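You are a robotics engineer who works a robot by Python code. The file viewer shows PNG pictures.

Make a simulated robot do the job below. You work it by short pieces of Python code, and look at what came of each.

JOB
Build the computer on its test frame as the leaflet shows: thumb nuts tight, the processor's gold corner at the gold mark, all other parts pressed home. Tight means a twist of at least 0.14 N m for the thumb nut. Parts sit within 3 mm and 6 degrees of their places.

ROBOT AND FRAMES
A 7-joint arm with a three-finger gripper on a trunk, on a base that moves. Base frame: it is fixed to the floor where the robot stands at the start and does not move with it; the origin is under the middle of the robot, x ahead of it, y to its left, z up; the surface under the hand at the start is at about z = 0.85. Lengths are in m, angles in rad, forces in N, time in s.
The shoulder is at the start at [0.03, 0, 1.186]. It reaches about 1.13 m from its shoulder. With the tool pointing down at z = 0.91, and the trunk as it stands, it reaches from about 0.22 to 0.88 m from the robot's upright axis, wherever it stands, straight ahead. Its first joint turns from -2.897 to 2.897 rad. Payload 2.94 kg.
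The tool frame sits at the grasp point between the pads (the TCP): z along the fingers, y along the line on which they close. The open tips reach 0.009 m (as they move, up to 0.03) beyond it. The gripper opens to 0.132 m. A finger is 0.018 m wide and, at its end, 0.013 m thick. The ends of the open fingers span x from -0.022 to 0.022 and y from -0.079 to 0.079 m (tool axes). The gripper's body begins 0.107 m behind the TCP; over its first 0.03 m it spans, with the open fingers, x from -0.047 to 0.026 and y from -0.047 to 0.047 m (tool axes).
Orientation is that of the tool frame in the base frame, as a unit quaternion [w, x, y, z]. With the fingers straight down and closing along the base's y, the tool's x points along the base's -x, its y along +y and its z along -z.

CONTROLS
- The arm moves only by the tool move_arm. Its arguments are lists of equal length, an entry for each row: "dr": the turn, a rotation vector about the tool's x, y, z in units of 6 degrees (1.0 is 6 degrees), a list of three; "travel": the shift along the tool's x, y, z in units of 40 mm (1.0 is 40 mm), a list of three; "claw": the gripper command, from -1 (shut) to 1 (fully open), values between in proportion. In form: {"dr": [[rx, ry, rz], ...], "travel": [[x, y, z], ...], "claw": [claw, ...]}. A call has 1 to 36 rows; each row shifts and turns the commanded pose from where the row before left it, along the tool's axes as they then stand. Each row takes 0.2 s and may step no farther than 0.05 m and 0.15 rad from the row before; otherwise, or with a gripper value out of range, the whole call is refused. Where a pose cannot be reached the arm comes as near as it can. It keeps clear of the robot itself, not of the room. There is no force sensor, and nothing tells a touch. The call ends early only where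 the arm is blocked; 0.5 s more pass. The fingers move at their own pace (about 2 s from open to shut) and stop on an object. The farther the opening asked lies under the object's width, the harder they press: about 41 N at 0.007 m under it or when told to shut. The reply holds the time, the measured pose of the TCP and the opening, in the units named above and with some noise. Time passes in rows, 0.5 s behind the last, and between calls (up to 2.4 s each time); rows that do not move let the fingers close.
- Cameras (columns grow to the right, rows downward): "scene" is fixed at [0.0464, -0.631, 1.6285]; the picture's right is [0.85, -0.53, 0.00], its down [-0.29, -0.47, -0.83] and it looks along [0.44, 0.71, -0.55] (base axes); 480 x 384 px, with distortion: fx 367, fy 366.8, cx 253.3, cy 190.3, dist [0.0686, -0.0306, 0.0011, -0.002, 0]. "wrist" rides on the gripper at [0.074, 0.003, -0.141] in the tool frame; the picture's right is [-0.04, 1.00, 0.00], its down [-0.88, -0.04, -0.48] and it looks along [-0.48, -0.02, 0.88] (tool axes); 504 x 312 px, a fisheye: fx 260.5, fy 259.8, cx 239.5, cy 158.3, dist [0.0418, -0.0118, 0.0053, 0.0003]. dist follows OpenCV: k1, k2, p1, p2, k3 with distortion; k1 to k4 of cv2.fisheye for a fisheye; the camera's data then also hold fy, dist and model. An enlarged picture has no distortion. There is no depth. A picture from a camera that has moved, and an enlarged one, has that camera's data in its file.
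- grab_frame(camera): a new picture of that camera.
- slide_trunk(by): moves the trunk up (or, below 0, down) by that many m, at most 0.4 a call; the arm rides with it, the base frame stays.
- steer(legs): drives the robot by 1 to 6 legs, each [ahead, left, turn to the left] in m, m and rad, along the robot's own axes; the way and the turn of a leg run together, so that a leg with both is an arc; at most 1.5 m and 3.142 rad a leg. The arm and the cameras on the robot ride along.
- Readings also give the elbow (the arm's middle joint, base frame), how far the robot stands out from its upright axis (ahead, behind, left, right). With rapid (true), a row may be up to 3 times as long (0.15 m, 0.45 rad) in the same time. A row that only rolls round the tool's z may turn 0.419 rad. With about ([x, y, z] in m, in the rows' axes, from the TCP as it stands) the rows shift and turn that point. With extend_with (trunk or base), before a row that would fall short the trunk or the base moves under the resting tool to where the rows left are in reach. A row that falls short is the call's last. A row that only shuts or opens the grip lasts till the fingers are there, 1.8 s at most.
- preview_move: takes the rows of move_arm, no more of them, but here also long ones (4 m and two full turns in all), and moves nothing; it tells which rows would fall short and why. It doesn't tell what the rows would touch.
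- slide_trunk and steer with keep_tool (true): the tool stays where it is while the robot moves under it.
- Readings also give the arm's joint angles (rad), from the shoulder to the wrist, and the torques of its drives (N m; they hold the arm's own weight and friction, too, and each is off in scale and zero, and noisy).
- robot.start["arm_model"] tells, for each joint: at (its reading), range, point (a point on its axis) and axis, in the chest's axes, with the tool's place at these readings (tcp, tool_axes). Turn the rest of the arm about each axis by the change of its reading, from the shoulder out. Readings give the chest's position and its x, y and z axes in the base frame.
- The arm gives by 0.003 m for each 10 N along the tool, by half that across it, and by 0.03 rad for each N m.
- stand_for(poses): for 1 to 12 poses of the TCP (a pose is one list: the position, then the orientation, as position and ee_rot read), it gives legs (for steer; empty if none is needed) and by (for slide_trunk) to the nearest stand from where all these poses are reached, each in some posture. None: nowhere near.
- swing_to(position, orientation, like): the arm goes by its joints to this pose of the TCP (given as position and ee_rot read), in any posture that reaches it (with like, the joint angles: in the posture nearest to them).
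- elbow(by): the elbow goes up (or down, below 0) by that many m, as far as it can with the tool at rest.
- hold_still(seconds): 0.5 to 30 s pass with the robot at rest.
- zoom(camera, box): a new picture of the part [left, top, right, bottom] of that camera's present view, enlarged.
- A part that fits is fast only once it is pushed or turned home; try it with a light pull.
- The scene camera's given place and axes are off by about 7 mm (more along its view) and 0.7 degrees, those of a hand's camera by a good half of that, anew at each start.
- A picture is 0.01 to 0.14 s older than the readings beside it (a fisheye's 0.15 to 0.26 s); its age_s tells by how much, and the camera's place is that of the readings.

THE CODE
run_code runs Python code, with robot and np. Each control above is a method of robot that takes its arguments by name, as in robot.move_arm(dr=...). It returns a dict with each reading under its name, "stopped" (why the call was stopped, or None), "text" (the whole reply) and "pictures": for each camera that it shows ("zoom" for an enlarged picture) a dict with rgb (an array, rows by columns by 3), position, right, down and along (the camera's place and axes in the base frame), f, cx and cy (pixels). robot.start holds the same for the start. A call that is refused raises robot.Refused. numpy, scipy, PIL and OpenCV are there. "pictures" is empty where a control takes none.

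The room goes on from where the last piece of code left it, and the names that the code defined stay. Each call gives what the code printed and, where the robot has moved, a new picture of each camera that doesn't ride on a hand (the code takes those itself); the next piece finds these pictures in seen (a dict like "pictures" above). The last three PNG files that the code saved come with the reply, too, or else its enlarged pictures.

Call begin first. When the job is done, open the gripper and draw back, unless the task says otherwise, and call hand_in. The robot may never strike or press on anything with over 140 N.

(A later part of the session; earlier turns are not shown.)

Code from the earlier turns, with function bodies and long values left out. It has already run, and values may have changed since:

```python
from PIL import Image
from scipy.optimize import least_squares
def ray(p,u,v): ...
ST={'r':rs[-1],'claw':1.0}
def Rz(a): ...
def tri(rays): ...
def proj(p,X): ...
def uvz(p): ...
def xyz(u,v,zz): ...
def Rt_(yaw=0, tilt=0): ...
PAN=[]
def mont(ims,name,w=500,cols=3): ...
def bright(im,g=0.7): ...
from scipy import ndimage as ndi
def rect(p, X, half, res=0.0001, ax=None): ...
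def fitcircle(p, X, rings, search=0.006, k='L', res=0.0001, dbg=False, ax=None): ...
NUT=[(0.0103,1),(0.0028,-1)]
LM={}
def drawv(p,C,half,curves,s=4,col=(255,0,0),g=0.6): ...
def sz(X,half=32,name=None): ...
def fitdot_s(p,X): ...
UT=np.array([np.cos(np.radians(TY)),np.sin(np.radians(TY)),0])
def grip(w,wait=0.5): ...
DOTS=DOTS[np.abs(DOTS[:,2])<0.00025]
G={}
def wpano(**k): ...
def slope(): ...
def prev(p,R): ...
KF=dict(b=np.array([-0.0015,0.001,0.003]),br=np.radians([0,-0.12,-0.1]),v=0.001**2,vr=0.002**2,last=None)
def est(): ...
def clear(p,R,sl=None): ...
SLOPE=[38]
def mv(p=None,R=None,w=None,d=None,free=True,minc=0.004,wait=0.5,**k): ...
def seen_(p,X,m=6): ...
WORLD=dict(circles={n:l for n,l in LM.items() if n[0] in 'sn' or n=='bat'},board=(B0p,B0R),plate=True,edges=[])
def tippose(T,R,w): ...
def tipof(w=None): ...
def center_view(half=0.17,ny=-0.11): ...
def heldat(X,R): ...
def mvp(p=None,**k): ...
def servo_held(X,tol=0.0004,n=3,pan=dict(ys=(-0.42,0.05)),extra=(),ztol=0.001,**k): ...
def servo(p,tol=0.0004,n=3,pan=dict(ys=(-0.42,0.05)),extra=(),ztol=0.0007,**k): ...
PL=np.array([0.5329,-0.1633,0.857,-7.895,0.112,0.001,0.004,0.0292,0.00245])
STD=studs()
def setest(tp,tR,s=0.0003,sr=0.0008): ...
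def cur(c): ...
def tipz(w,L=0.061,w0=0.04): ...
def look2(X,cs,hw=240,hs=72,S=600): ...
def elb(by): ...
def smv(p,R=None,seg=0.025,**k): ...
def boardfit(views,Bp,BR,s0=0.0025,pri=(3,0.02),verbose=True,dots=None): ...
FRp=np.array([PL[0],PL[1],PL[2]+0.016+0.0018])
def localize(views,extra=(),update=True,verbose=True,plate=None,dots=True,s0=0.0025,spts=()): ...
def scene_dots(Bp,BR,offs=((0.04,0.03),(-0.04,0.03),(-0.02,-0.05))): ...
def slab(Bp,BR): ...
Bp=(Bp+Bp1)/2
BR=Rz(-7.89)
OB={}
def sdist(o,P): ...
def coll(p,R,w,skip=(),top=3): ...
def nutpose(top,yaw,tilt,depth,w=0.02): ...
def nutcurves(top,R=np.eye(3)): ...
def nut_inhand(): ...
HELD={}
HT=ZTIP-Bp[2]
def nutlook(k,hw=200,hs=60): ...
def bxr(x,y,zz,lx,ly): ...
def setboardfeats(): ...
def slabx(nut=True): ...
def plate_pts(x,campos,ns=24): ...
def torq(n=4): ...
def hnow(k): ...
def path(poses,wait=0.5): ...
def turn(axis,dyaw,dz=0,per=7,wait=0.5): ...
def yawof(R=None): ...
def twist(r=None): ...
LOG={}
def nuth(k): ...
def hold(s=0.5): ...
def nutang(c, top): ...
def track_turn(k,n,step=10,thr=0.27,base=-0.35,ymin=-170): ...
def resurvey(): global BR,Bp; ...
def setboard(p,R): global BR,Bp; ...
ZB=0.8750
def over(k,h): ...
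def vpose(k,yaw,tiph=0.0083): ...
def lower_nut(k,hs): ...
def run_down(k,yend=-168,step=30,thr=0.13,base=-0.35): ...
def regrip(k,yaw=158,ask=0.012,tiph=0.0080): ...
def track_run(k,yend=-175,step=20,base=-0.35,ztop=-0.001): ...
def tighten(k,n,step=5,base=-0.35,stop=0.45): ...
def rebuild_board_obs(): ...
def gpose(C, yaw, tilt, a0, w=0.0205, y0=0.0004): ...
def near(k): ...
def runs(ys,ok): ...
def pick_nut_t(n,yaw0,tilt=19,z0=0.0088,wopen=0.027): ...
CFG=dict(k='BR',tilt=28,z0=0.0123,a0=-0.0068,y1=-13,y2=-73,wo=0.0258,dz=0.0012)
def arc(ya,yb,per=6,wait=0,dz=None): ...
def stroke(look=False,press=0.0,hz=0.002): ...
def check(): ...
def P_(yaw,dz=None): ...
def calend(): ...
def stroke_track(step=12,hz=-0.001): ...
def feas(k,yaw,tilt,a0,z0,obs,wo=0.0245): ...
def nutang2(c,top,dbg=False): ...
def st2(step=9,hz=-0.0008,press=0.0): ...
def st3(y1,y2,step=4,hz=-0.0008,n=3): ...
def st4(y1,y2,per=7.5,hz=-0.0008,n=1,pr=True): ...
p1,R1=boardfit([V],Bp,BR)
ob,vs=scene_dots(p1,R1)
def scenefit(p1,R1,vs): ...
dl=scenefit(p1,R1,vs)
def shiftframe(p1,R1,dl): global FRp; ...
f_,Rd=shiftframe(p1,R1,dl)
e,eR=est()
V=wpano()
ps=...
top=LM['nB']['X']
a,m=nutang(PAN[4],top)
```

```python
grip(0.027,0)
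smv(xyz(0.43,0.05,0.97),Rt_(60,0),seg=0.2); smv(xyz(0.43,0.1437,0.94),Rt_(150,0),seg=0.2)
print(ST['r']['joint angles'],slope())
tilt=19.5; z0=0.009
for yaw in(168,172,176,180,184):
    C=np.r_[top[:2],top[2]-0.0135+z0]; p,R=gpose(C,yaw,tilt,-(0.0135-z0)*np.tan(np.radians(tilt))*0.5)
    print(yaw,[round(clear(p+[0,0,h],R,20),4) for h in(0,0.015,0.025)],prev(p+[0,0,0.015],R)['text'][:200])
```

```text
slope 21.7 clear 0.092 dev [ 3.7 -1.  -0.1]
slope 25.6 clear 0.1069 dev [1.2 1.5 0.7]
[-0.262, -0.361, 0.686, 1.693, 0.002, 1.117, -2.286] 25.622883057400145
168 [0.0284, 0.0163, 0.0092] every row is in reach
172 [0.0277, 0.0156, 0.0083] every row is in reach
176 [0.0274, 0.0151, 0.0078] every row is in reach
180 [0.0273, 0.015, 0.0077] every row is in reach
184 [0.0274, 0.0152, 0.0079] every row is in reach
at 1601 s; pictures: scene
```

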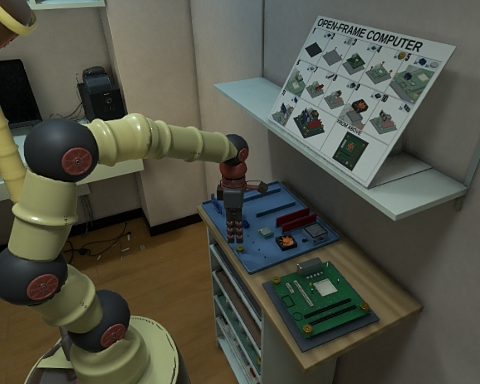

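```python
yaw=177; C=np.r_[top[:2],top[2]-0.0135+z0]; p,R=gpose(C,yaw,tilt,-(0.0135-z0)*np.tan(np.radians(tilt))*0.5)
smv(xyz(0.44,0.1437,0.925),Rt_(yaw,0),seg=0.1)
KF['v']=0.002**2; KF['vr']=0.004**2
V=servo(est()[0],n=1,extra=slabx(False))
for i in range(1,4):
    SLOPE[0]=slope()+2; Ri=Rt_(yaw,tilt*i/3); T=p+R[:,2]*tipz(0.027)+[0,0,0.032-0.004*i]; mv(tippose(T,Ri,0.027),Ri,wait=0.5 if i==3 else 0); print(round(slope(),1),round(clear(*est(),slope()),4),ST['r']['joint angles'])
V=servo(p+[0,0,0.02],n=1,extra=slabx(False))
mvp(p+[0,0,0.006],step=0.005); V=servo(p+[0,0,0.006],n=2,tol=0.0006,ztol=0.002,extra=slabx(False))
c,ps=look2(top,nutcurves(top),hw=200)
```

```text
slope 27.7 clear 0.0978 dev [-0.7 -0.8 -1.8]
loc d [ 0.64  0.34  0.33  0.46 -0.52  1.07] sd [0.29 0.53 0.25] pts 1 edges 6 med 0.16 vs read [0.9 0.6 0.9]
   err [-0.64 -0.34 -0.33]
28.0 0.0597 [-0.223, -0.23, 0.677, 1.613, 0.044, 1.189, -2.812]
28.5 0.0315 [-0.202, -0.147, 0.66, 1.555, 0.075, 1.288, -2.843]
29.1 0.0117 [-0.182, -0.054, 0.641, 1.492, 0.103, 1.386, -2.869]
loc d [ 1.51 -0.3  -0.42  0.06 -0.31 -0.24] sd [0.19 0.17 0.25] pts 2 edges 0 med 0.37 vs read [ 1.5 -0.3  0.7]
   err [-1.51  0.3   1.09]
loc d [-0.81  0.27  0.69  0.4   0.04  0.45] sd [0.17 0.15 0.22] pts 2 edges 0 med 0.35 vs read [ 0.1 -0.  -0.7]
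   err [ 1.08 -0.36 -1.09]
loc d [ 0.53 -0.13  0.09  0.26 -0.13  0.08] sd [0.17 0.15 0.22] pts 2 edges 0 med 0.2 vs read [ 1.  -0.3  0.2]
   err [-0.3   0.04 -0.24]
at 1609 s; pictures: scene, a.png
```

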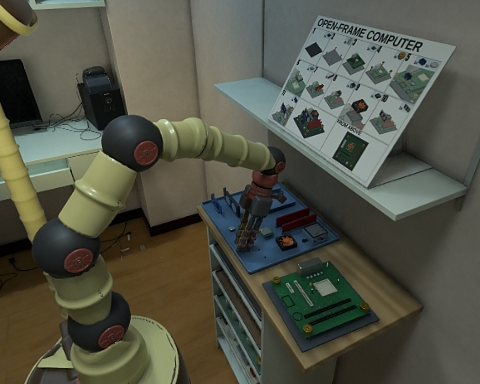

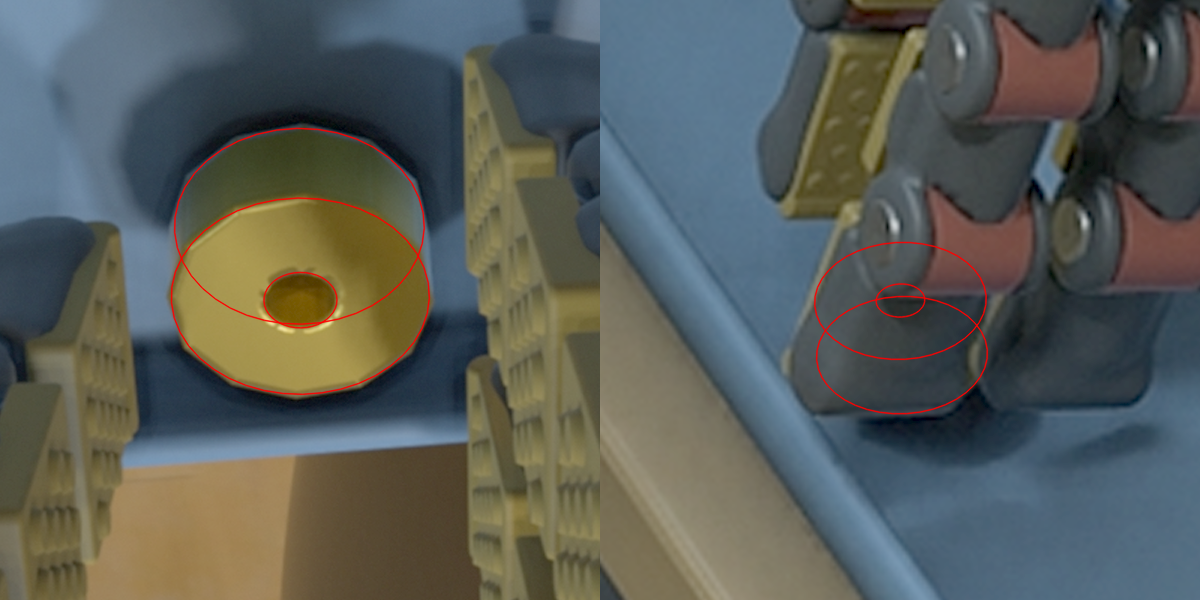

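```python
mvp(p,step=0.002,free=False); V=servo(p,n=1,extra=slabx(False)); print(ST['r']['joint angles'])
tp,Rt=est(); HELD.update(p=Rt.T@(top-tp),R=Rt.T@Rz(0)); c0=cur(center_view()); im0=drawv(c0,top,150,nutcurves(top),1.3)
print('grip',grip(0.0,1.2)); del WORLD['circles']['nB']; del OB['nB']
mvp(d=[0,0,0.004],step=0.002); im1=nut_inhand(); hold(3); im2=nut_inhand(); print(ST['r']['opening'])
mont([im0,im1,im2],'a.png',w=390)
```

```text
loc d [-1.25  0.2   0.53  0.19  0.11  0.46] sd [0.17 0.15 0.21] pts 2 edges 0 med 0.25 vs read [-0.2 -0.3  0.8]
   err [ 1.25 -0.2  -0.53]
[-0.185, -0.051, 0.661, 1.51, 0.103, 1.346, -2.871]
grip 0.0204
nut shift [-0.58  0.3   0.21] [0.0106 0.003 ] 0.68
held [ 0.07  0.74 25.69]
nut shift [-0.01 -0.01  0.  ] [0.0106 0.0029] 0.67
held [ 0.07  0.73 25.69]
0.0204
at 1617 s; pictures: scene, a.png
```

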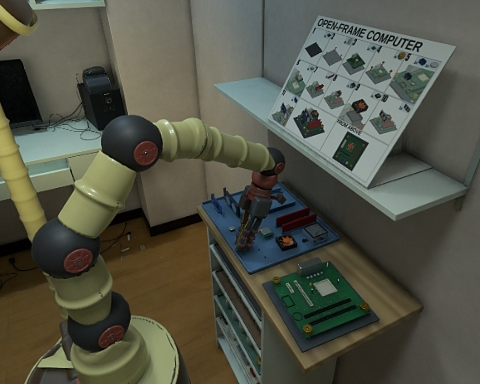

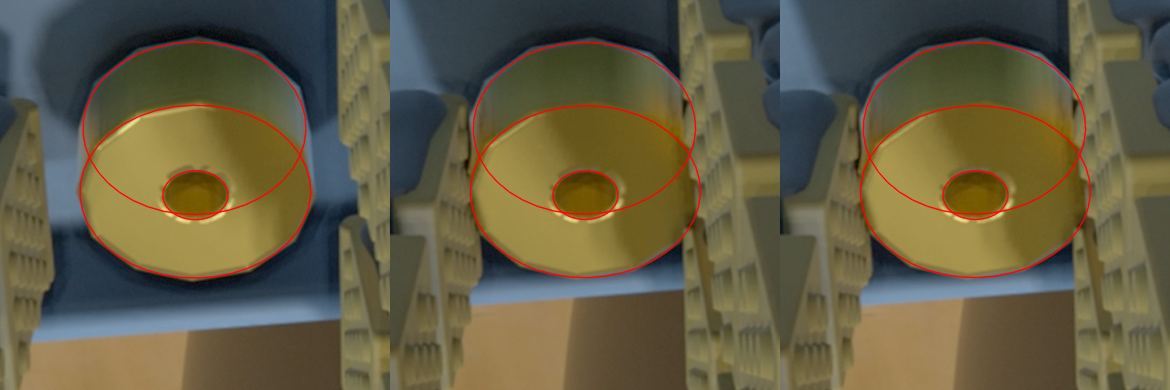

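```python
mvp(d=[0,0,0.012],step=0.005)
T=tipof()
for i in(2,1,0):
    SLOPE[0]=slope()+2; Ri=Rt_(172,tilt*i/3); mv(tippose(T+[0,0,0.008*(3-i)],Ri,0.0204),Ri,wait=0)
smv(xyz(0.44,0.11,0.96),Rt_(120,0),seg=0.2); smv(xyz(0.45,0.02,0.97),Rt_(40,0),seg=0.2); smv(xyz(0.46,-0.03,0.97),Rt_(-20,0),seg=0.2)
im=nut_inhand()
print(uvz(STD['BL']),HT)
for tl in(19.5,20.5,21.5):
  for yaw in(-10,-15,-20,-25,-30,-35):
    R=Rt_(yaw,tl); row=[]
    for h in(0.004,0.007,0.014):
        p=heldat(over('BL',h),R); row.append((coll(p,R,0.0204,top=1)[0],coll(p,R,0.0245,top=1)[0][0],round(clear(p,R,20)*1000)))
    print(tl,yaw,row)
mont([im],'a.png',cols=1,w=390)
```

```text
slope 23.7 clear 0.0972 dev [-1.5 -0.1 -0.6]
slope 22.6 clear 0.0776 dev [-1.6 -0.9 -0. ]
slope 22.6 clear 0.0735 dev [-0.8  0.5  0.2]
nut shift [ 0.17  0.02 -0.06] [0.0108 0.0028] 0.76
held [ 0.23  0.74 25.63]
[ 0.6303 -0.0489  0.8565] 0.01251594917946297
19.5 -10 [((-0.7, 'io'), 1.3, 13), ((-0.7, 'io'), 1.3, 12), ((2.4, 'io'), 2.7, 8)]
19.5 -15 [((1.6, 'io'), 3.6, 12), ((1.6, 'io'), 3.6, 10), ((3.5, 'io'), 4.8, 7)]
19.5 -20 [((4.0, 'io'), 5.6, 10), ((4.0, 'io'), 6.1, 8), ((5.4, 'io'), 7.0, 5)]
19.5 -25 [((4.4, 'io'), 4.4, 8), ((5.3, 'io'), 5.3, 6), ((7.6, 'io'), 9.0, 2)]
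19.5 -30 [((2.6, 'io'), 2.7, 5), ((3.5, 'io'), 3.6, 3), ((7.4, 'io'), 7.4, -2)]
19.5 -35 [((1.1, 'io'), 1.3, 1), ((2.0, 'io'), 2.1, -1), ((5.7, 'io'), 5.7, -5)]
20.5 -10 [((-0.7, 'io'), 1.2, 18), ((-0.7, 'io'), 1.3, 17), ((2.0, 'io'), 2.4, 13)]
20.5 -15 [((1.6, 'io'), 3.6, 17), ((1.6, 'io'), 3.6, 15), ((3.2, 'io'), 4.6, 12)]
20.5 -20 [((4.0, 'io'), 5.3, 15), ((4.0, 'io'), 6.1, 13), ((5.2, 'io'), 6.8, 9)]
20.5 -25 [((4.1, 'io'), 4.0, 12), ((5.0, 'io'), 5.0, 10), ((7.4, 'io'), 8.8, 6)]
20.5 -30 [((2.3, 'io'), 2.4, 9), ((3.3, 'io'), 3.3, 7), ((7.2, 'io'), 7.2, 3)]
20.5 -35 [((0.8, 'io'), 1.2, 5), ((1.7, 'io'), 1.8, 3), ((5.6, 'io'), 5.5, -1)]
21.5 -10 [((-0.7, 'io'), 1.2, 23), ((-0.7, 'io'), 1.3, 22), ((1.7, 'io'), 2.2, 18)]
21.5 -15 [((1.6, 'io'), 3.6, 22), ((1.6, 'io'), 3.6, 20), ((3.0, 'io'), 4.4, 17)]
21.5 -20 [((4.0, 'io'), 4.9, 19), ((4.0, 'io'), 6.0, 18), ((4.9, 'io'), 6.6, 14)]
21.5 -25 [((3.7, 'io'), 3.6, 17), ((4.8, 'io'), 4.7, 15), ((7.1, 'io'), 8.6, 11)]
21.5 -30 [((2.1, 'io'), 2.2, 13), ((3.0, 'io'), 3.1, 11), ((7.0, 'io'), 7.0, 7)]
21.5 -35 [((0.6, 'io'), 1.1, 10), ((1.4, 'io'), 1.6, 7), ((5.3, 'io'), 5.3, 3)]
at 1631 s; pictures: scene, a.png
```

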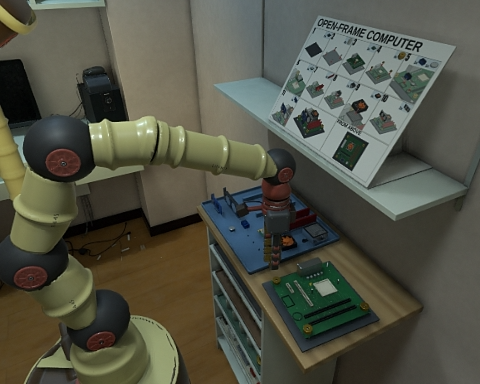

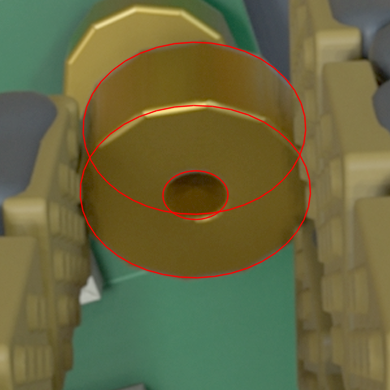

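```python
k='BL'
if slope()>21: elb(-0.03)
way=[(over('BL',0.045)-UT*0.09,15),(over('BL',0.04)-UT*0.03,27),(over('BL',0.036),27),(over('BL',0.026),24),(over('BL',0.018),21.5)]
for X,tl in way:
    R=Rt_(-20,tl); p=heldat(X,R); print(tl,coll(p,R,0.0204,top=2),round(clear(p,R,22),4),'nut-io',round(float(sdist(OB['io'],np.array([X-[0,0,0.014]]))[0])-0.011,4))
for X,tl in way[:3]:
    R=Rt_(-20,tl); smv(heldat(X,R),R,seg=0.04)
KF['v']=0.002**2; KF['vr']=0.004**2
V=servo_held(way[2][0],extra=slabx(),n=1)
Image.fromarray(bright(V['rgb'])).resize((900,int(900*V['rgb'].shape[0]/V['rgb'].shape[1]))).save('a.png')
```

```text
slope 18.9 [0.152, -0.428, 0.785, 1.536, 0.0, 1.248, 0.267] None
15 [(18.2, 'io'), (47.1, 'pl')] 0.0598 nut-io 0.0017
27 [(7.3, 'io'), (37.7, 'caps')] 0.0588 nut-io -0.0033
27 [(12.3, 'io'), (35.9, 'board')] 0.0336 nut-io 0.015
24 [(8.5, 'io'), (26.9, 'board')] 0.0218 nut-io 0.0148
21.5 [(6.1, 'io'), (19.7, 'board')] 0.0124 nut-io 0.0148
slope 22.4 clear 0.0597 dev [-1.4  0.2  0.9]
slope 25.3 clear 0.0593 dev [-0.4 -1.8 -1.7]
slope 25.1 clear 0.0346 dev [-1.6 -0.4 -1. ]
loc d [-0.72 -1.53  0.9   1.6  -1.67 -4.19] sd [0.14 0.11 0.13] pts 6 edges 53 med 0.38 vs read [ 0.1 -1.3  1.4]
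   err [ 1.51  1.78 -0.41]
at 1637 s; pictures: scene, a.png
```

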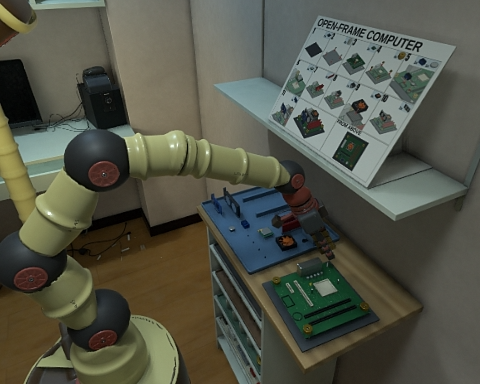

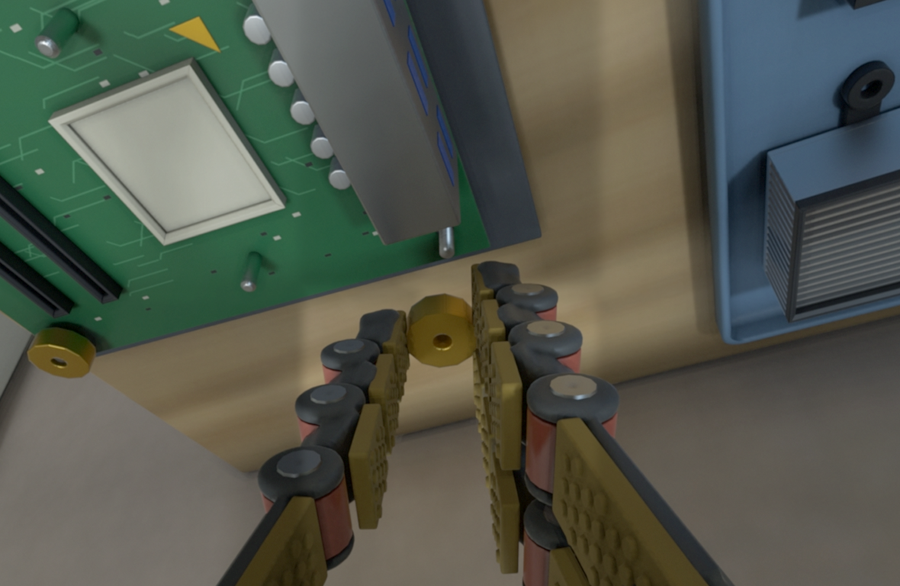

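```python
elb(-0.04); V=servo_held(way[2][0],extra=slabx(),n=1)
for X,tl in way[3:]:
    R=Rt_(-20,tl); smv(heldat(X,R),R,seg=0.04,step=0.005)
V=servo_held(over('BL',0.018),extra=slabx(),n=1)
R=Rt_(-20,20); smv(heldat(over('BL',0.0155),R),R,step=0.002); im=nut_inhand()
V=servo_held(over('BL',0.0155),extra=slabx(),n=3,tol=0.0003)
c,ps=nutlook('BL')
```

```text
slope 19.6 [0.096, -0.466, 1.117, 1.255, -0.206, 0.796, 0.445] None
loc d [-0.07 -1.17  0.29  0.26  0.36  0.15] sd [0.1  0.1  0.12] pts 6 edges 52 med 0.31 vs read [-0.1 -1.5  1. ]
   err [1.32 1.85 1.86]
slope 19.5 clear 0.0215 dev [ 0.7 -0.7  0.2]
slope 19.8 clear 0.0123 dev [1.3 0.8 1. ]
loc d [ 0.5  -0.34  1.29 -0.91 -0.69  1.61] sd [0.07 0.07 0.11] pts 7 edges 45 med 0.42 vs read [-0.4 -1.   0.6]
   err [-0.88  0.12 -1.56]
slope 19.8 clear 0.0063 dev [ 0.2 -0.1 -0.5]
nut shift [-0.1   0.04  0.04] [0.0107 0.0028] 0.62
held [ 0.13  0.79 25.67]
loc d [ 0.48  0.19  0.54  0.3  -0.23  1.93] sd [0.07 0.07 0.11] pts 8 edges 44 med 0.43 vs read [0.3 0.3 1. ]
   err [-0.64 -0.2  -0.47]
loc d [ 0.13  0.33  0.06  0.22 -0.53 -0.15] sd [0.07 0.07 0.11] pts 8 edges 43 med 0.38 vs read [0.4 0.3 1.1]
   err [-0.21 -0.38 -0.03]
loc d [-0.29 -0.65  0.08 -0.19 -0.28 -0.06] sd [0.07 0.07 0.11] pts 8 edges 44 med 0.42 vs read [-0.3  0.5  0.3]
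   err [ 0.24  0.7  -0.07]
at 1646 s; pictures: scene, a.png
```

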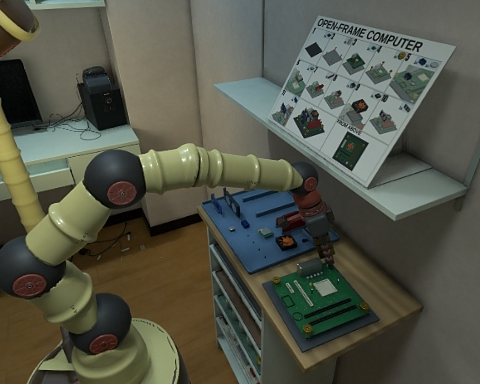

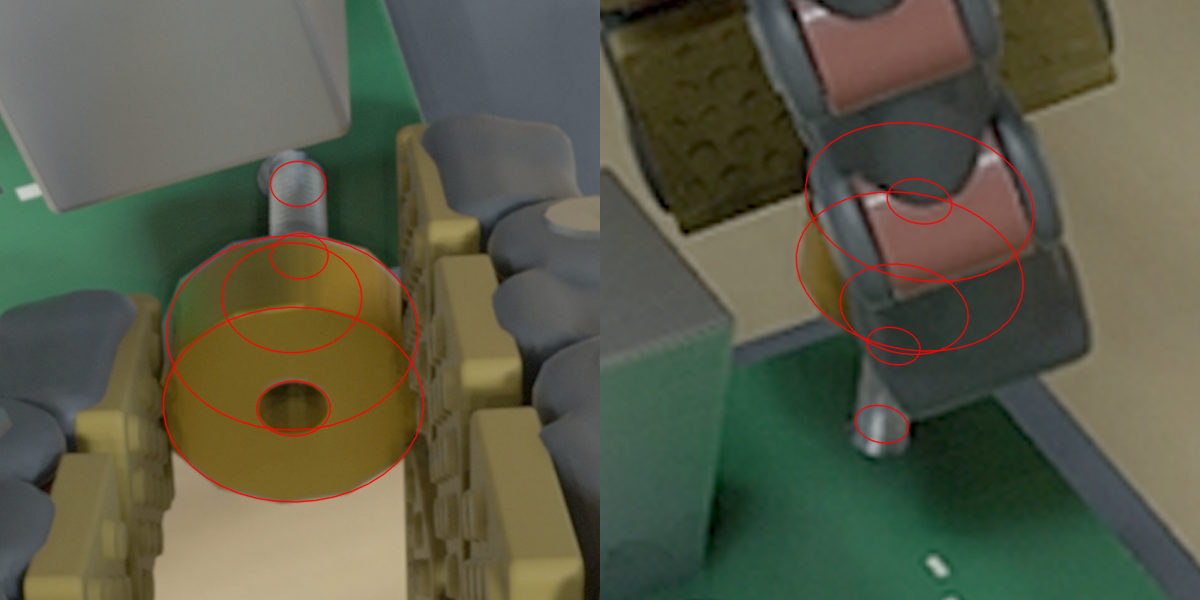

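```python
V=servo_held(over('BL',0.014),extra=slabx(),n=3,tol=0.00035,verbose=False)
lower_nut('BL',[0.012,0.010,0.008])
im=nut_inhand()
c,ps=nutlook('BL')
```

```text
err [ 0.26  0.71 -1.58]
   err [ 0.58  0.5  -0.85]
   err [-0.94 -0.22  0.14]
   err [ 0.25 -0.92 -0.25]
[-0.25  0.92 12.25] [ -0.14 -19.74 -21.94 -11.62  -0.05  -0.02  -0.38]
   err [ 0.28  0.19 -0.1 ]
[-0.28 -0.19 10.1 ] [  1.45 -19.45 -21.69 -11.14  -0.71  -0.08  -0.44]
   err [ 0.18  0.15 -0.23]
[-0.18 -0.15  8.23] [  0.56 -19.73 -22.71 -12.62  -0.24  -0.58  -0.38]
nut shift [-0.02  0.01  0.01] [0.0106 0.0028] 0.63
held [ 0.12  0.8  25.68]
at 1654 s; pictures: scene, a.png
```

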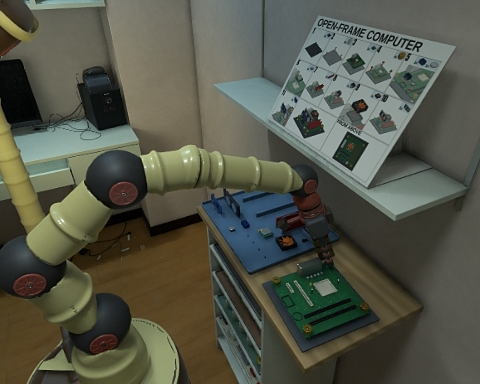

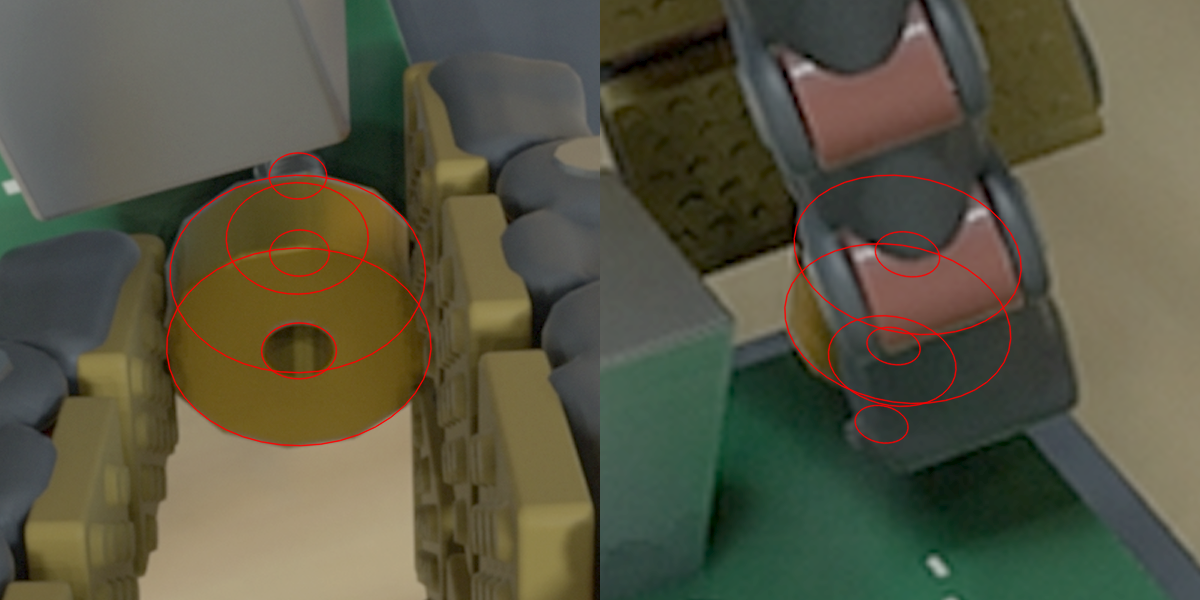

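```python
lower_nut('BL',[0.006])
print(grip(0.026,1.0)); HELD.clear(); h,v=nuth('BL'); print('h',h); LOG['BL']=[]
obs=near('BL'); ys=list(range(10,-70,-1))
for tilt in(17.5,19,21,23):
  for z0 in(0.0075,0.009,0.0113):
    print(tilt,z0,[(a0*1000,runs(ys,[feas('BL',y,tilt,a0,z0,obs,wo=0.025)>0.9 for y in ys])) for a0 in(-0.001,-0.003,-0.005,-0.0075)])
look2(over('BL',h/1000),nutcurves(over('BL',h/1000)),hw=200);
```

```text
err [ 0.03 -0.13  0.9 ]
[-0.03  0.13  5.1 ] [  0.24 -20.19 -23.03 -12.32  -0.36  -0.66  -0.38]
0.0258
h 1.6762400291777668
17.5 0.0075 [(-1.0, [(-17, -22)]), (-3.0, []), (-5.0, []), (-7.5, [])]
17.5 0.009 [(-1.0, [(-13, -19)]), (-3.0, [(-13, -14)]), (-5.0, []), (-7.5, [])]
17.5 0.0113 [(-1.0, [(-13, -13)]), (-3.0, []), (-5.0, []), (-7.5, [])]
19 0.0075 [(-1.0, [(-18, -29)]), (-3.0, [(-21, -32)]), (-5.0, [(-24, -30)]), (-7.5, [])]
19 0.009 [(-1.0, [(-13, -29)]), (-3.0, [(-13, -30)]), (-5.0, [(-13, -28)]), (-7.5, [(-6, -25)])]
19 0.0113 [(-1.0, [(-13, -29)]), (-3.0, [(-13, -27)]), (-5.0, [(-12, -24)]), (-7.5, [(-3, -21)])]
21 0.0075 [(-1.0, [(-20, -25)]), (-3.0, [(-23, -29)]), (-5.0, [(-29, -36)]), (-7.5, [])]
21 0.009 [(-1.0, [(-17, -26)]), (-3.0, [(-18, -31)]), (-5.0, [(-21, -37)]), (-7.5, [(-25, -40)])]
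21 0.0113 [(-1.0, [(-13, -29)]), (-3.0, [(-13, -35)]), (-5.0, [(-13, -38)]), (-7.5, [(-8, -37)])]
23 0.0075 [(-1.0, []), (-3.0, [(-27, -27)]), (-5.0, []), (-7.5, [])]
23 0.009 [(-1.0, [(-18, -25)]), (-3.0, [(-20, -29)]), (-5.0, [(-23, -36)]), (-7.5, [(-30, -41)])]
23 0.0113 [(-1.0, [(-13, -27)]), (-3.0, [(-13, -32)]), (-5.0, [(-13, -37)]), (-7.5, [(-12, -43)])]
at 1658 s; pictures: scene, a.png
```

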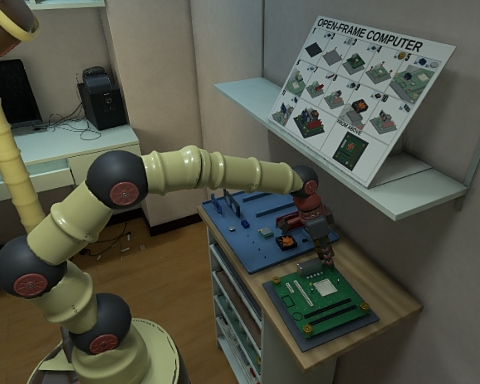

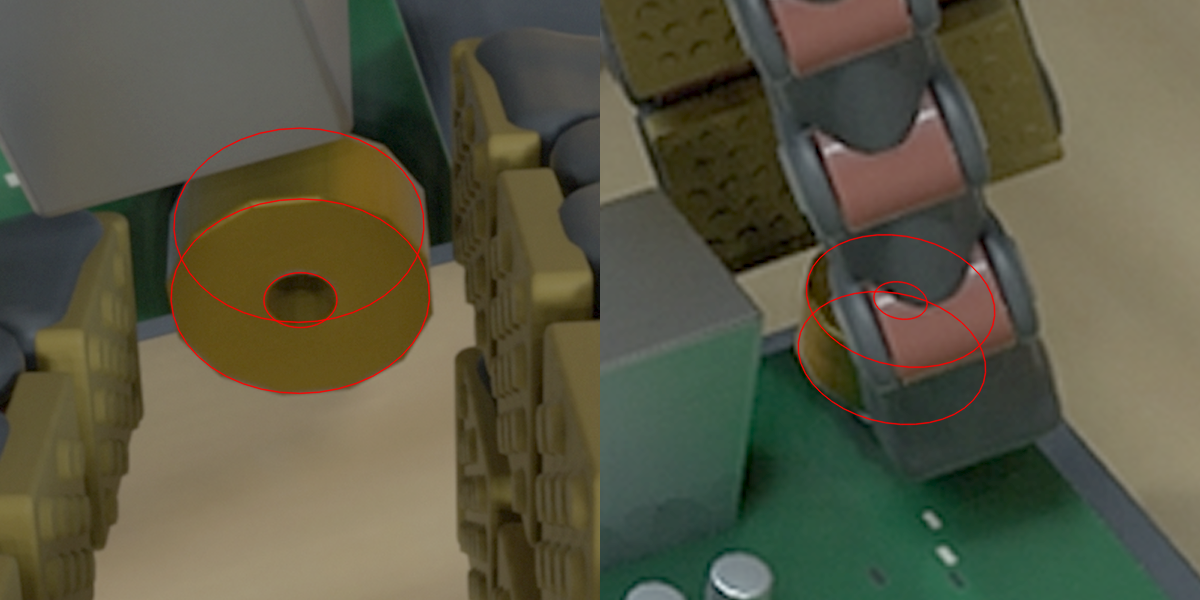

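```python
CFG.update(k='BL',tilt=22,z0=0.0115,a0=-0.0072,y1=-12,y2=-39,wo=0.0255,dz=0.0,corr=np.zeros(3))
for y in(-10,-12,-20,-30,-39,-41): print(y,coll(*P_(y),0.0255,top=2),coll(*P_(y),0.0212,top=2),round(clear(*P_(y),24),4))
p,R=P_(-20); mv(p+[0,0,0.002],R,step=0.002,w=0.0255); V=servo(p,n=2,extra=slabx(False)); arc(-20,-12,wait=0.5)
V=servo(P_(-12)[0],n=2,extra=slabx(False)); calend()
ims=stroke(look=True); h,a,v=check()
mont(ims+[bright(v['rgb'])],'a.png',w=400,cols=4)
```

```text
-10 [(2.6, 'io'), (2.7, 'board')] [(0.9, 'io'), (2.8, 'board')] 0.0228
-12 [(2.8, 'board'), (3.7, 'io')] [(1.7, 'io'), (2.8, 'board')] 0.0223
-20 [(3.6, 'board'), (7.6, 'io')] [(2.9, 'board'), (5.6, 'io')] 0.0191
-30 [(4.5, 'board'), (5.7, 'io')] [(3.4, 'board'), (5.6, 'io')] 0.0135
-39 [(2.5, 'io'), (4.7, 'board')] [(2.8, 'io'), (4.0, 'board')] 0.0074
-41 [(2.0, 'io'), (4.7, 'board')] [(2.1, 'io'), (4.0, 'board')] 0.006
loc d [-0.07 -0.85  0.48 -0.69  0.86  2.23] sd [0.06 0.07 0.12] pts 5 edges 39 med 0.3 vs read [-1.   0.   1.6]
   err [-0.1   1.   -2.29]
loc d [-0.03  0.32  0.07 -0.28  0.13  0.05] sd [0.06 0.07 0.11] pts 5 edges 39 med 0.25 vs read [-0.1  0.3  0.1]
   err [ 0.   -0.18 -0.41]
loc d [-0.16 -0.39 -0.26  0.36 -0.8  -2.41] sd [0.09 0.09 0.13] pts 3 edges 35 med 0.43 vs read [-0.2 -0.4 -0.1]
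   err [0.16 0.39 0.26]
loc d [-0.13 -0.41 -0.   -0.27 -0.79 -1.95] sd [0.09 0.09 0.12] pts 3 edges 35 med 0.38 vs read [-0.1 -0.5 -0. ]
   err [0.15 0.46 0.04]
loc d [ 0.06  0.58 -0.77 -2.73  1.39  2.82] sd [0.07 0.06 0.15] pts 8 edges 48 med 0.5 vs read [ 0.1 -0.6  0.6]
corr [-0.06 -0.58  0.77]
tq 0.13 open 0.0215 0.0215 dev [-0.1 -0.2 -2. ] angles [11.1, 13.8, 28.2]
   err [ 0.04 -1.01  0.21]
   err [ 0.56 -0.06  0.32]
total 27 h 2.63 angle 24.4 slope 22 tq [0.13]
at 1673 s; pictures: scene, a.png
```

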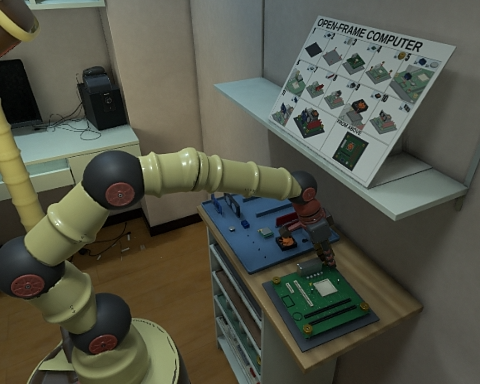

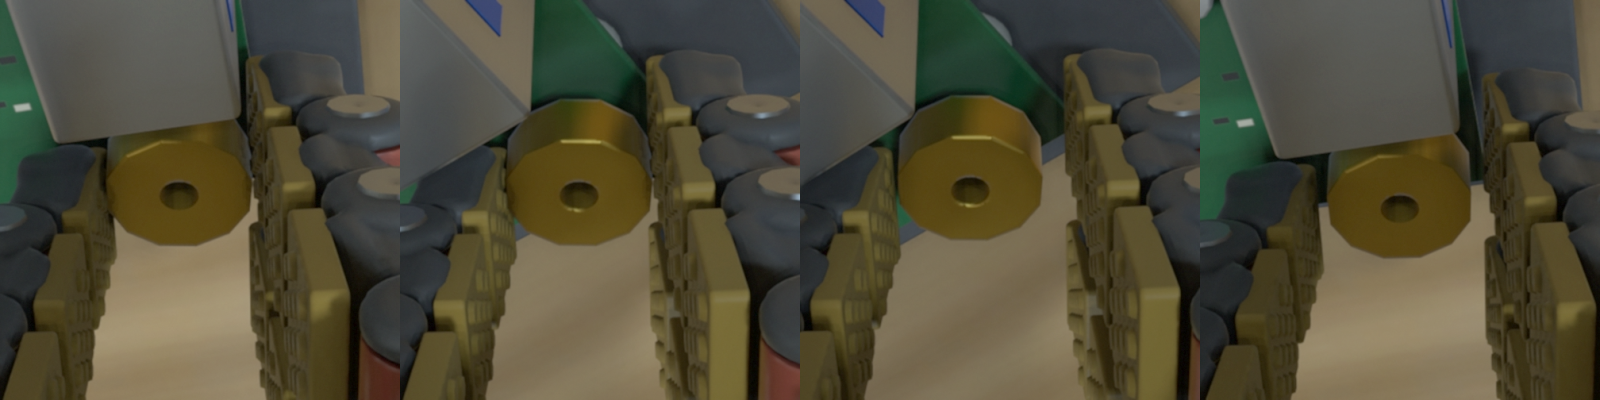

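```python
def nutang3(c,top,half=100):
    res=5e-5; im=rect(c,top,0.0145,res); f=im.astype(np.float32)
    g=ndi.gaussian_filter(np.log(f[...,0]+15)-1.0*np.log(f[...,2]+15),2); n=(g.shape[0]-1)//2
    d=np.array(top)-c['position']; a0=np.arctan2(d[1],d[0]); th=a0+np.radians(np.arange(-half,half,1.0)); c0=np.zeros(2); lo,hi=8.8,12.8
    for it in range(3):
        t=np.arange(lo,hi,0.025)
        v=ndi.map_coordinates(g,[n+(c0[0]+np.cos(th)[:,None]*t)/0.05,n+(c0[1]+np.sin(th)[:,None]*t)/0.05],order=1,mode='nearest'); d=-np.gradient(v,axis=1); a=d.argmax(1); r=t[a]; s=d.max(1)
        ok=(a>0)&(a<len(t)-1)&(s>0.45*np.percentile(s,75)); P=c0+np.c_[np.cos(th),np.sin(th)][ok]*r[ok,None]
        so=least_squares(lambda x:np.r_[np.linalg.norm(P-x[:2],axis=1)-x[2],(x[2]-11)*2],np.r_[c0,11],loss='cauchy',f_scale=0.2); c0=so.x[:2]; lo,hi=so.x[2]-0.7,so.x[2]+0.7
    def fun(x):
        D=P-x[:2]; A=np.arctan2(D[:,1],D[:,0]); rr=np.linalg.norm(D,axis=1)
        return rr-x[2]/np.cos((A-x[3])%(np.pi/6)-np.pi/12)
    best=None
    for ph in np.radians(np.arange(0,30,5)):
        so=least_squares(fun,np.r_[c0,10.8,ph],loss='cauchy',f_scale=0.06)
        if best is None or so.cost<best.cost: best=so
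    x=best.x
    return np.degrees(x[3])%30,float(np.median(np.abs(fun(x)))),x
CFG['wo']=0.028; grip(0.028,0.5)
for y in(-12,-39): print(y,coll(*P_(y),0.028,top=2))
ims=[]
for i in range(4):
    v=cur(center_view()); a=nutang3(v,over('BL',0.0026)); print(round(a[0],1),round(a[1],3),a[2].round(2))
    if i<3: ims=stroke(look=True); hold()
mont(ims+[bright(v['rgb'])],'a.png',w=400,cols=4)
```

```text
-12 [(3.5, 'board'), (4.8, 'io')]
-39 [(3.5, 'io'), (5.5, 'board')]
28.0 0.058 [-0.88 -0.62 10.52  0.49]
tq 0.02 open 0.0212 0.0205 dev [ 2.1 -0.6 -1.3] angles [24.4, 2.8, 24.8]
8.9 0.044 [-1.83 -0.55 10.58  0.16]
tq -0.02 open 0.0216 0.0216 dev [ 1.4 -0.5 -2.6] angles [9.4, 13.8, 17.3]
11.5 0.043 [-2.52 -0.23 10.54  0.2 ]
tq 0.02 open 0.0215 0.0215 dev [ 0.9  0.7 -2.8] angles [12.4, 19.0, 17.0]
16.1 0.043 [-1.05 -0.41 10.61  0.28]
at 1692 s; pictures: scene, a.png
```

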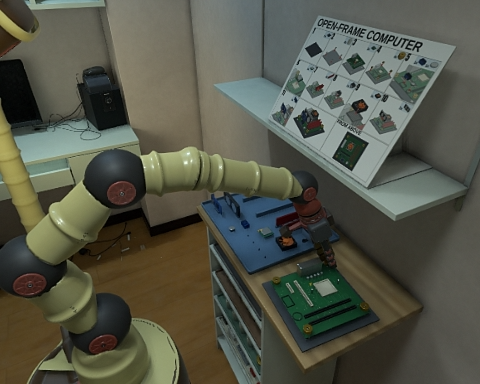

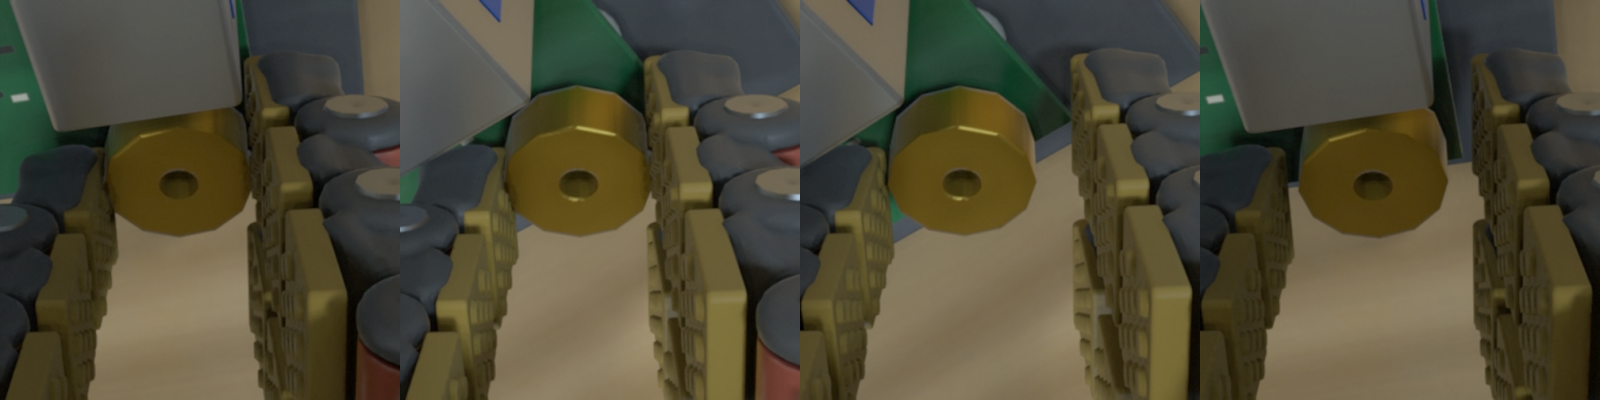

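```python
def framecheck():
    ob,vs=scene_dots(Bp,BR)
    for v in vs: v['scene']=True
    return scenefit(Bp,BR,vs)
dl=framecheck()
def meas():
    sv={a:np.copy(b) for a,b in KF.items()}; KF['v']=0.002**2; KF['vr']=0.003**2
    e0=est()[0]; V=wpano(ys=(-0.42,0.05)); tp,tR=localize(V,slabx(False),update=False,verbose=False); KF['v'],KF['vr']=float(sv['v']),float(sv['vr'])
    rd=np.mean([np.array(hold()['position']) for i in range(3)],0)
    print('vis-est',((tp-e0)*1000).round(2),'read-est',((rd-e0)*1000).round(2),'slope',round(slope(),1),'chest',np.round(ST['r'].get('chest',[0]),4) if 'chest' in ST['r'] else ''); return tp
meas(); arc(-12,-25,wait=0.5); meas(); arc(-25,-39,wait=0.5); meas(); c1=cur(center_view()); arc(-39,-12,wait=0.5); meas()
print(ST['r'].keys())
mont([bright(c1['rgb'])],'a.png',cols=1,w=400)
```

```text
scene shift [ 0.015 -0.015 -0.012] n 73 med 0.38
vis-est [ 1.01  0.32 -0.55] read-est [ 1.87 -1.69 -0.07] slope 22.8 chest 
vis-est [ 0.51  1.21 -0.77] read-est [ 1.54  0.56 -0.11] slope 22.1 chest 
vis-est [ 0.55  1.37 -0.45] read-est [ 1.4  -1.76 -0.31] slope 21.5 chest 
vis-est [ 0.71  0.94 -0.44] read-est [ 2.77 -0.19 -1.47] slope 22.6 chest 
dict_keys(['stopped', 'text', 'time', 'position', 'ee_rot', 'opening', 'joint angles', 'joint torques', 'elbow', 'trunk travel left (down, up)', 'robot x, y, heading', 'stands out', 'chest position', 'chest axes', 'pictures'])
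at 1703 s; pictures: scene, a.png
```

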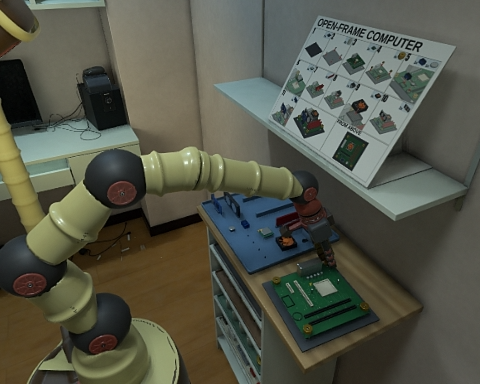

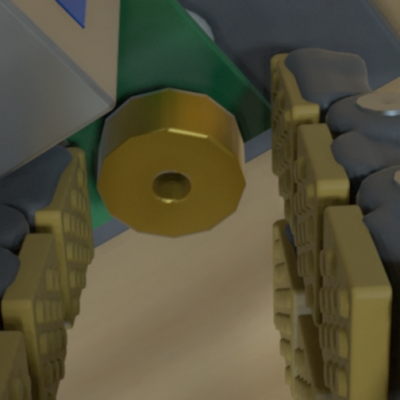

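```python
def P_(yaw,dz=None):
    c=CFG; p,R=gpose(np.r_[STD[c['k']][:2],ZB+c['z0']+(c['dz'] if dz is None else dz)],yaw,c['tilt'],c['a0'],y0=c.get('y0',0.0))
    return p+c.get('corr',0)*(yaw-c['y1'])/(c['y2']-c['y1']),R
CFG.update(y0=0.0004,corr=np.array([0.0002,-0.0012,0.0005]),a0=-0.0065)
for y in(-12,-39): print(y,coll(*P_(y),0.028,top=2),coll(*P_(y),0.0212,top=2))
def batch(n,hz):
    c=CFG; out=[]; v=cur(center_view()); prev=nutang3(v,over(c['k'],hz))[0]
    for i in range(n):
        SLOPE[0]=slope()+2; ims=stroke(look=False); hold(); v=cur(center_view()); a=nutang3(v,over(c['k'],hz)); d=(prev-a[0]-3)%30+3; prev=a[0]
        out.append('%.0f/%.2f/(%.1f,%.1f)'%(d,LOG[c['k']][-1][1],a[2][0],a[2][1])); LOG[c['k']][-1]=(d,)+LOG[c['k']][-1][1:]
    print(' '.join(out)); return v
h,a,v=check()
ims=stroke(look=True)
v=batch(5,0.0025); h,a,v=check()
mont(ims+[bright(v['rgb'])],'a.png',w=400,cols=4)
```

```text
-12 [(3.3, 'board'), (4.3, 'io')] [(1.0, 'io'), (2.8, 'board')]
-39 [(3.2, 'io'), (5.0, 'board')] [(3.3, 'io'), (3.8, 'board')]
   err [-1.63 -1.12  0.48]
   err [-0.26 -0.57  0.44]
total 108 h 2.45 angle 14.4 slope 23 tq [0.13, 0.02, -0.02, 0.02]
tq 0.03 open 0.0203 0.0203 dev [-1.3  0.7 -1. ] angles [13.7, 12.0, 24.8]
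28/-0.04/(-2.1,1.9) 21/-0.10/(-0.9,0.7) 28/-0.06/(-0.2,1.2) 19/0.02/(0.1,1.0) 28/-0.02/(-0.7,1.0)
   err [-0.59  0.93  0.94]
   err [-0.24  0.86  0.48]
total 258.9874533592581 h 1.96 angle 9.1 slope 23 tq [0.03, -0.04, -0.1, -0.06, 0.02, -0.02]
at 1737 s; pictures: scene, a.png
```

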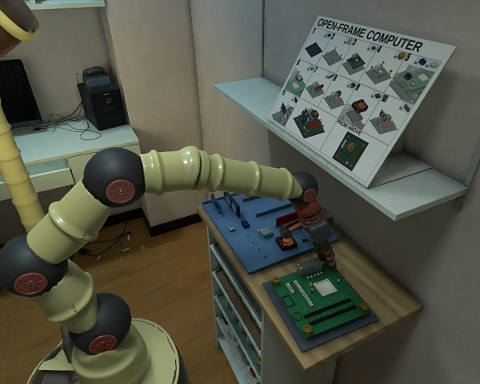

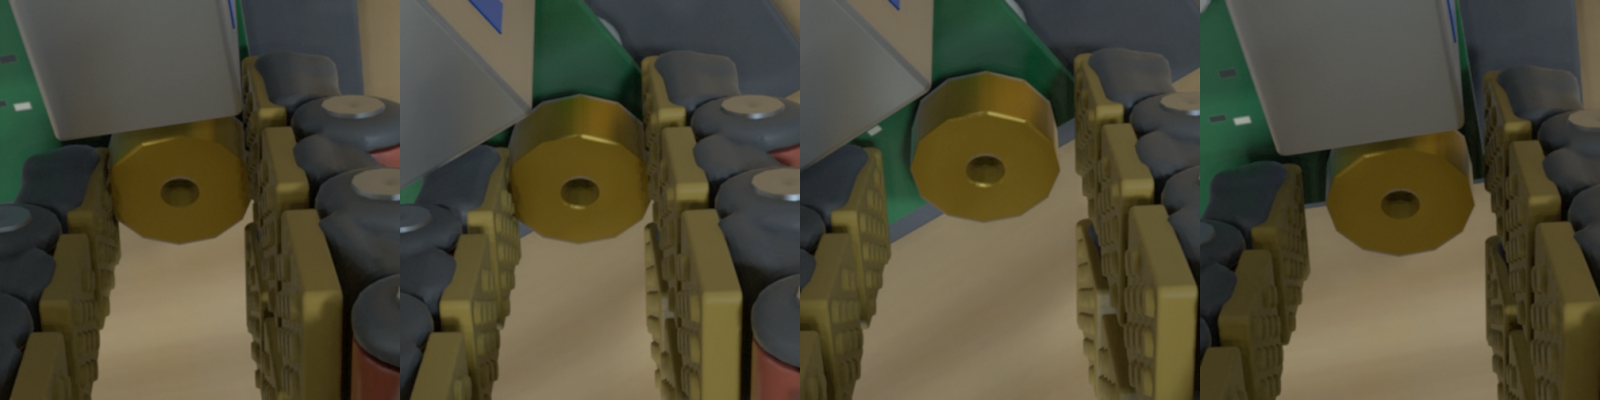

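```python
CFG['corr']=np.array([0.0,-0.0008,0.0002])
import time; t0=time.time()
for b in range(3):
    if slope()>23.5: elb(-0.03); h,a,v=check()
    v=batch(6,h/1000); h,a,v=check()
framecheck(); print(time.time()-t0)
mont([bright(v['rgb'])],'a.png',w=400,cols=1)
```

```text
26/0.04/(-0.3,-0.5) 31/-0.02/(-0.9,-0.3) 26/-0.05/(-1.1,0.3) 22/0.06/(-0.3,-0.5) 27/-0.08/(-1.0,-0.5) 19/-0.03/(-1.4,-0.2)
   err [ 0.12 -0.73 -0.69]
   err [ 0.26  0.52 -0.23]
total 410.8833080328402 h 1.66 angle 7.7 slope 24 tq [0.04, -0.02, -0.05, 0.06, -0.08, -0.03]
slope 18.5 [0.14, -0.469, 1.285, 1.079, -0.07, 0.862, 0.182] None
   err [ 0.36  0.56 -0.35]
   err [ 0.25 -0.44  0.24]
total 410.8833080328402 h 1.74 angle 8.4 slope 19 tq [0.04, -0.02, -0.05, 0.06, -0.08, -0.03]
29/-0.02/(-1.2,0.5) 25/0.05/(-0.6,0.2) 31/-0.05/(-2.0,1.1) 27/-0.06/(-1.2,1.1) 22/0.03/(-0.4,0.9) 27/0.02/(-1.7,0.9)
   err [ 0.42  0.32 -1.51]
   err [ 0.24  0.6  -0.29]
total 571.6856078530776 h 1.33 angle 27.2 slope 19 tq [-0.02, 0.05, -0.05, -0.06, 0.03, 0.02]
18/-0.06/(-0.3,0.1) 27/-0.06/(-1.3,0.0) 17/0.00/(-0.2,0.0) 27/0.04/(-1.3,0.5) 19/0.01/(-1.7,0.5) 27/-0.09/(-1.1,0.5)
   err [-0.64  0.28  0.23]
   err [-0.58  0.29  0.2 ]
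total 707.6246671829346 h 0.98 angle 13.9 slope 20 tq [-0.06, -0.06, 0.0, 0.04, 0.01, -0.09]
scene shift [-0.004 -0.071 -0.03 ] n 73 med 0.38
289.848042011261
at 1838 s; pictures: scene, a.png
```

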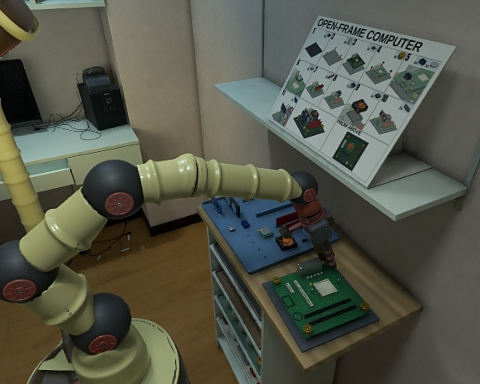

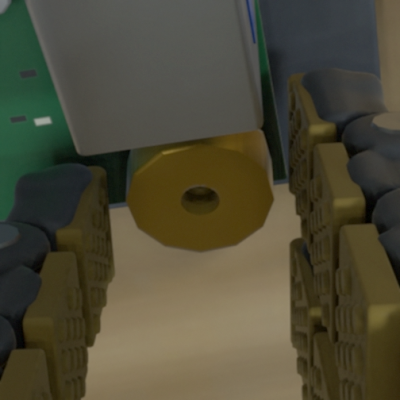

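```python
CFG['dz']=-0.001
for y in(-12,-39): print(y,coll(*P_(y),0.028,top=2),coll(*P_(y),0.0212,top=2))
h,a,v=check()
for b in range(2):
    if slope()>23.5: elb(-0.03); h,a,v=check()
    v=batch(8,h/1000); h,a,v=check()
mont([bright(v['rgb'])],'a.png',w=400,cols=1)
```

```text
-12 [(2.6, 'board'), (4.3, 'io')] [(1.0, 'io'), (1.8, 'board')]
-39 [(2.4, 'io'), (4.1, 'board')] [(2.4, 'io'), (3.0, 'board')]
   err [-0.55  0.3  -0.81]
   err [ 0.26  0.06 -0.56]
total 707.6246671829346 h 0.95 angle 13.8 slope 20 tq [-0.06, -0.06, 0.0, 0.04, 0.01, -0.09]
18/-0.05/(-0.1,-0.5) 27/0.05/(-0.6,0.1) 18/-0.02/(-0.0,0.1) 31/0.06/(0.1,-0.2) 26/-0.04/(-0.6,0.0) 29/-0.01/(-1.1,0.7) 27/-0.02/(0.1,0.4) 22/-0.08/(-0.9,0.9)
   err [ 0.65  0.47 -0.33]
   err [ 0.57  0.6  -0.45]
total 905.0298147118333 h 0.51 angle 21.0 slope 20 tq [-0.02, 0.06, -0.04, -0.01, -0.02, -0.08]
27/-0.03/(-1.1,-0.4) 18/-0.01/(-1.4,0.1) 27/0.01/(-1.6,0.3) 18/-0.15/(-1.8,0.0) 26/0.11/(-2.1,-0.3) 19/0.03/(-0.7,-0.2) 27/0.13/(-1.7,0.2) 18/0.04/(-2.9,0.3)
   err [-1.   -0.33 -1.06]
   err [-0.5  -0.46  0.44]
total 1086.0073613580391 h 0.11 angle 19.2 slope 21 tq [0.01, -0.15, 0.11, 0.03, 0.13, 0.04]
at 1926 s; pictures: scene, a.png
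```

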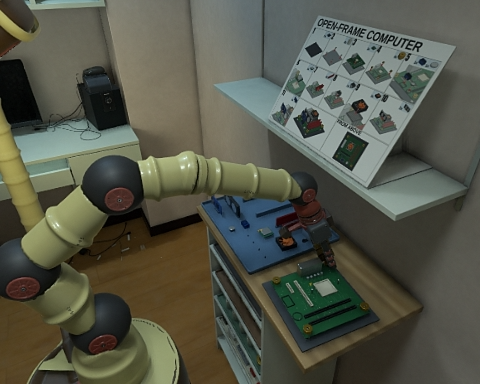

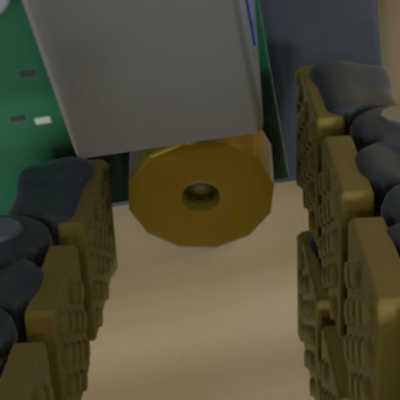

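```python
CFG['dz']=-0.0014
h,a,v=check()
for b in range(2):
    if slope()>23.5: elb(-0.03); h,a,v=check()
    v=batch(7,h/1000); h,a,v=check()
framecheck()
mont([bright(v['rgb'])],'a.png',w=400,cols=1)
```

```text
err [-0.47 -0.46  0.03]
   err [ 0.45  0.31 -0.41]
total 1086.0073613580391 h 0.09 angle 16.7 slope 21 tq [0.01, -0.15, 0.11, 0.03, 0.13, 0.04]
28/-0.04/(-0.3,0.6) 24/-0.07/(-0.3,0.7) 32/-0.02/(0.1,0.6) 27/-0.03/(-1.2,1.3) 25/-0.07/(-0.0,0.3) 27/0.00/(-0.1,0.4) 18/0.09/(-1.2,0.7)
   err [-0.05  0.26 -0.12]
total 1265.7428409027957 h -0.49 angle 20.3 slope 22 tq [-0.07, -0.02, -0.03, -0.07, 0.0, 0.09]
27/-0.03/(1.3,0.6) 18/0.01/(-0.1,1.4) 28/-0.01/(-0.9,1.7) 25/0.04/(-0.4,1.7) 32/-0.06/(-0.7,0.6) 27/-0.05/(0.0,1.2) 23/0.00/(-0.3,0.4)
   err [ 0.76  0.   -0.28]
   err [-0.72  0.04 -0.28]
total 1445.51317238049 h -0.85 angle 15.0 slope 22 tq [0.01, -0.01, 0.04, -0.06, -0.05, 0.0]
scene shift [-0.024 -0.129 -0.046] n 73 med 0.38
at 2001 s; pictures: scene, a.png
```

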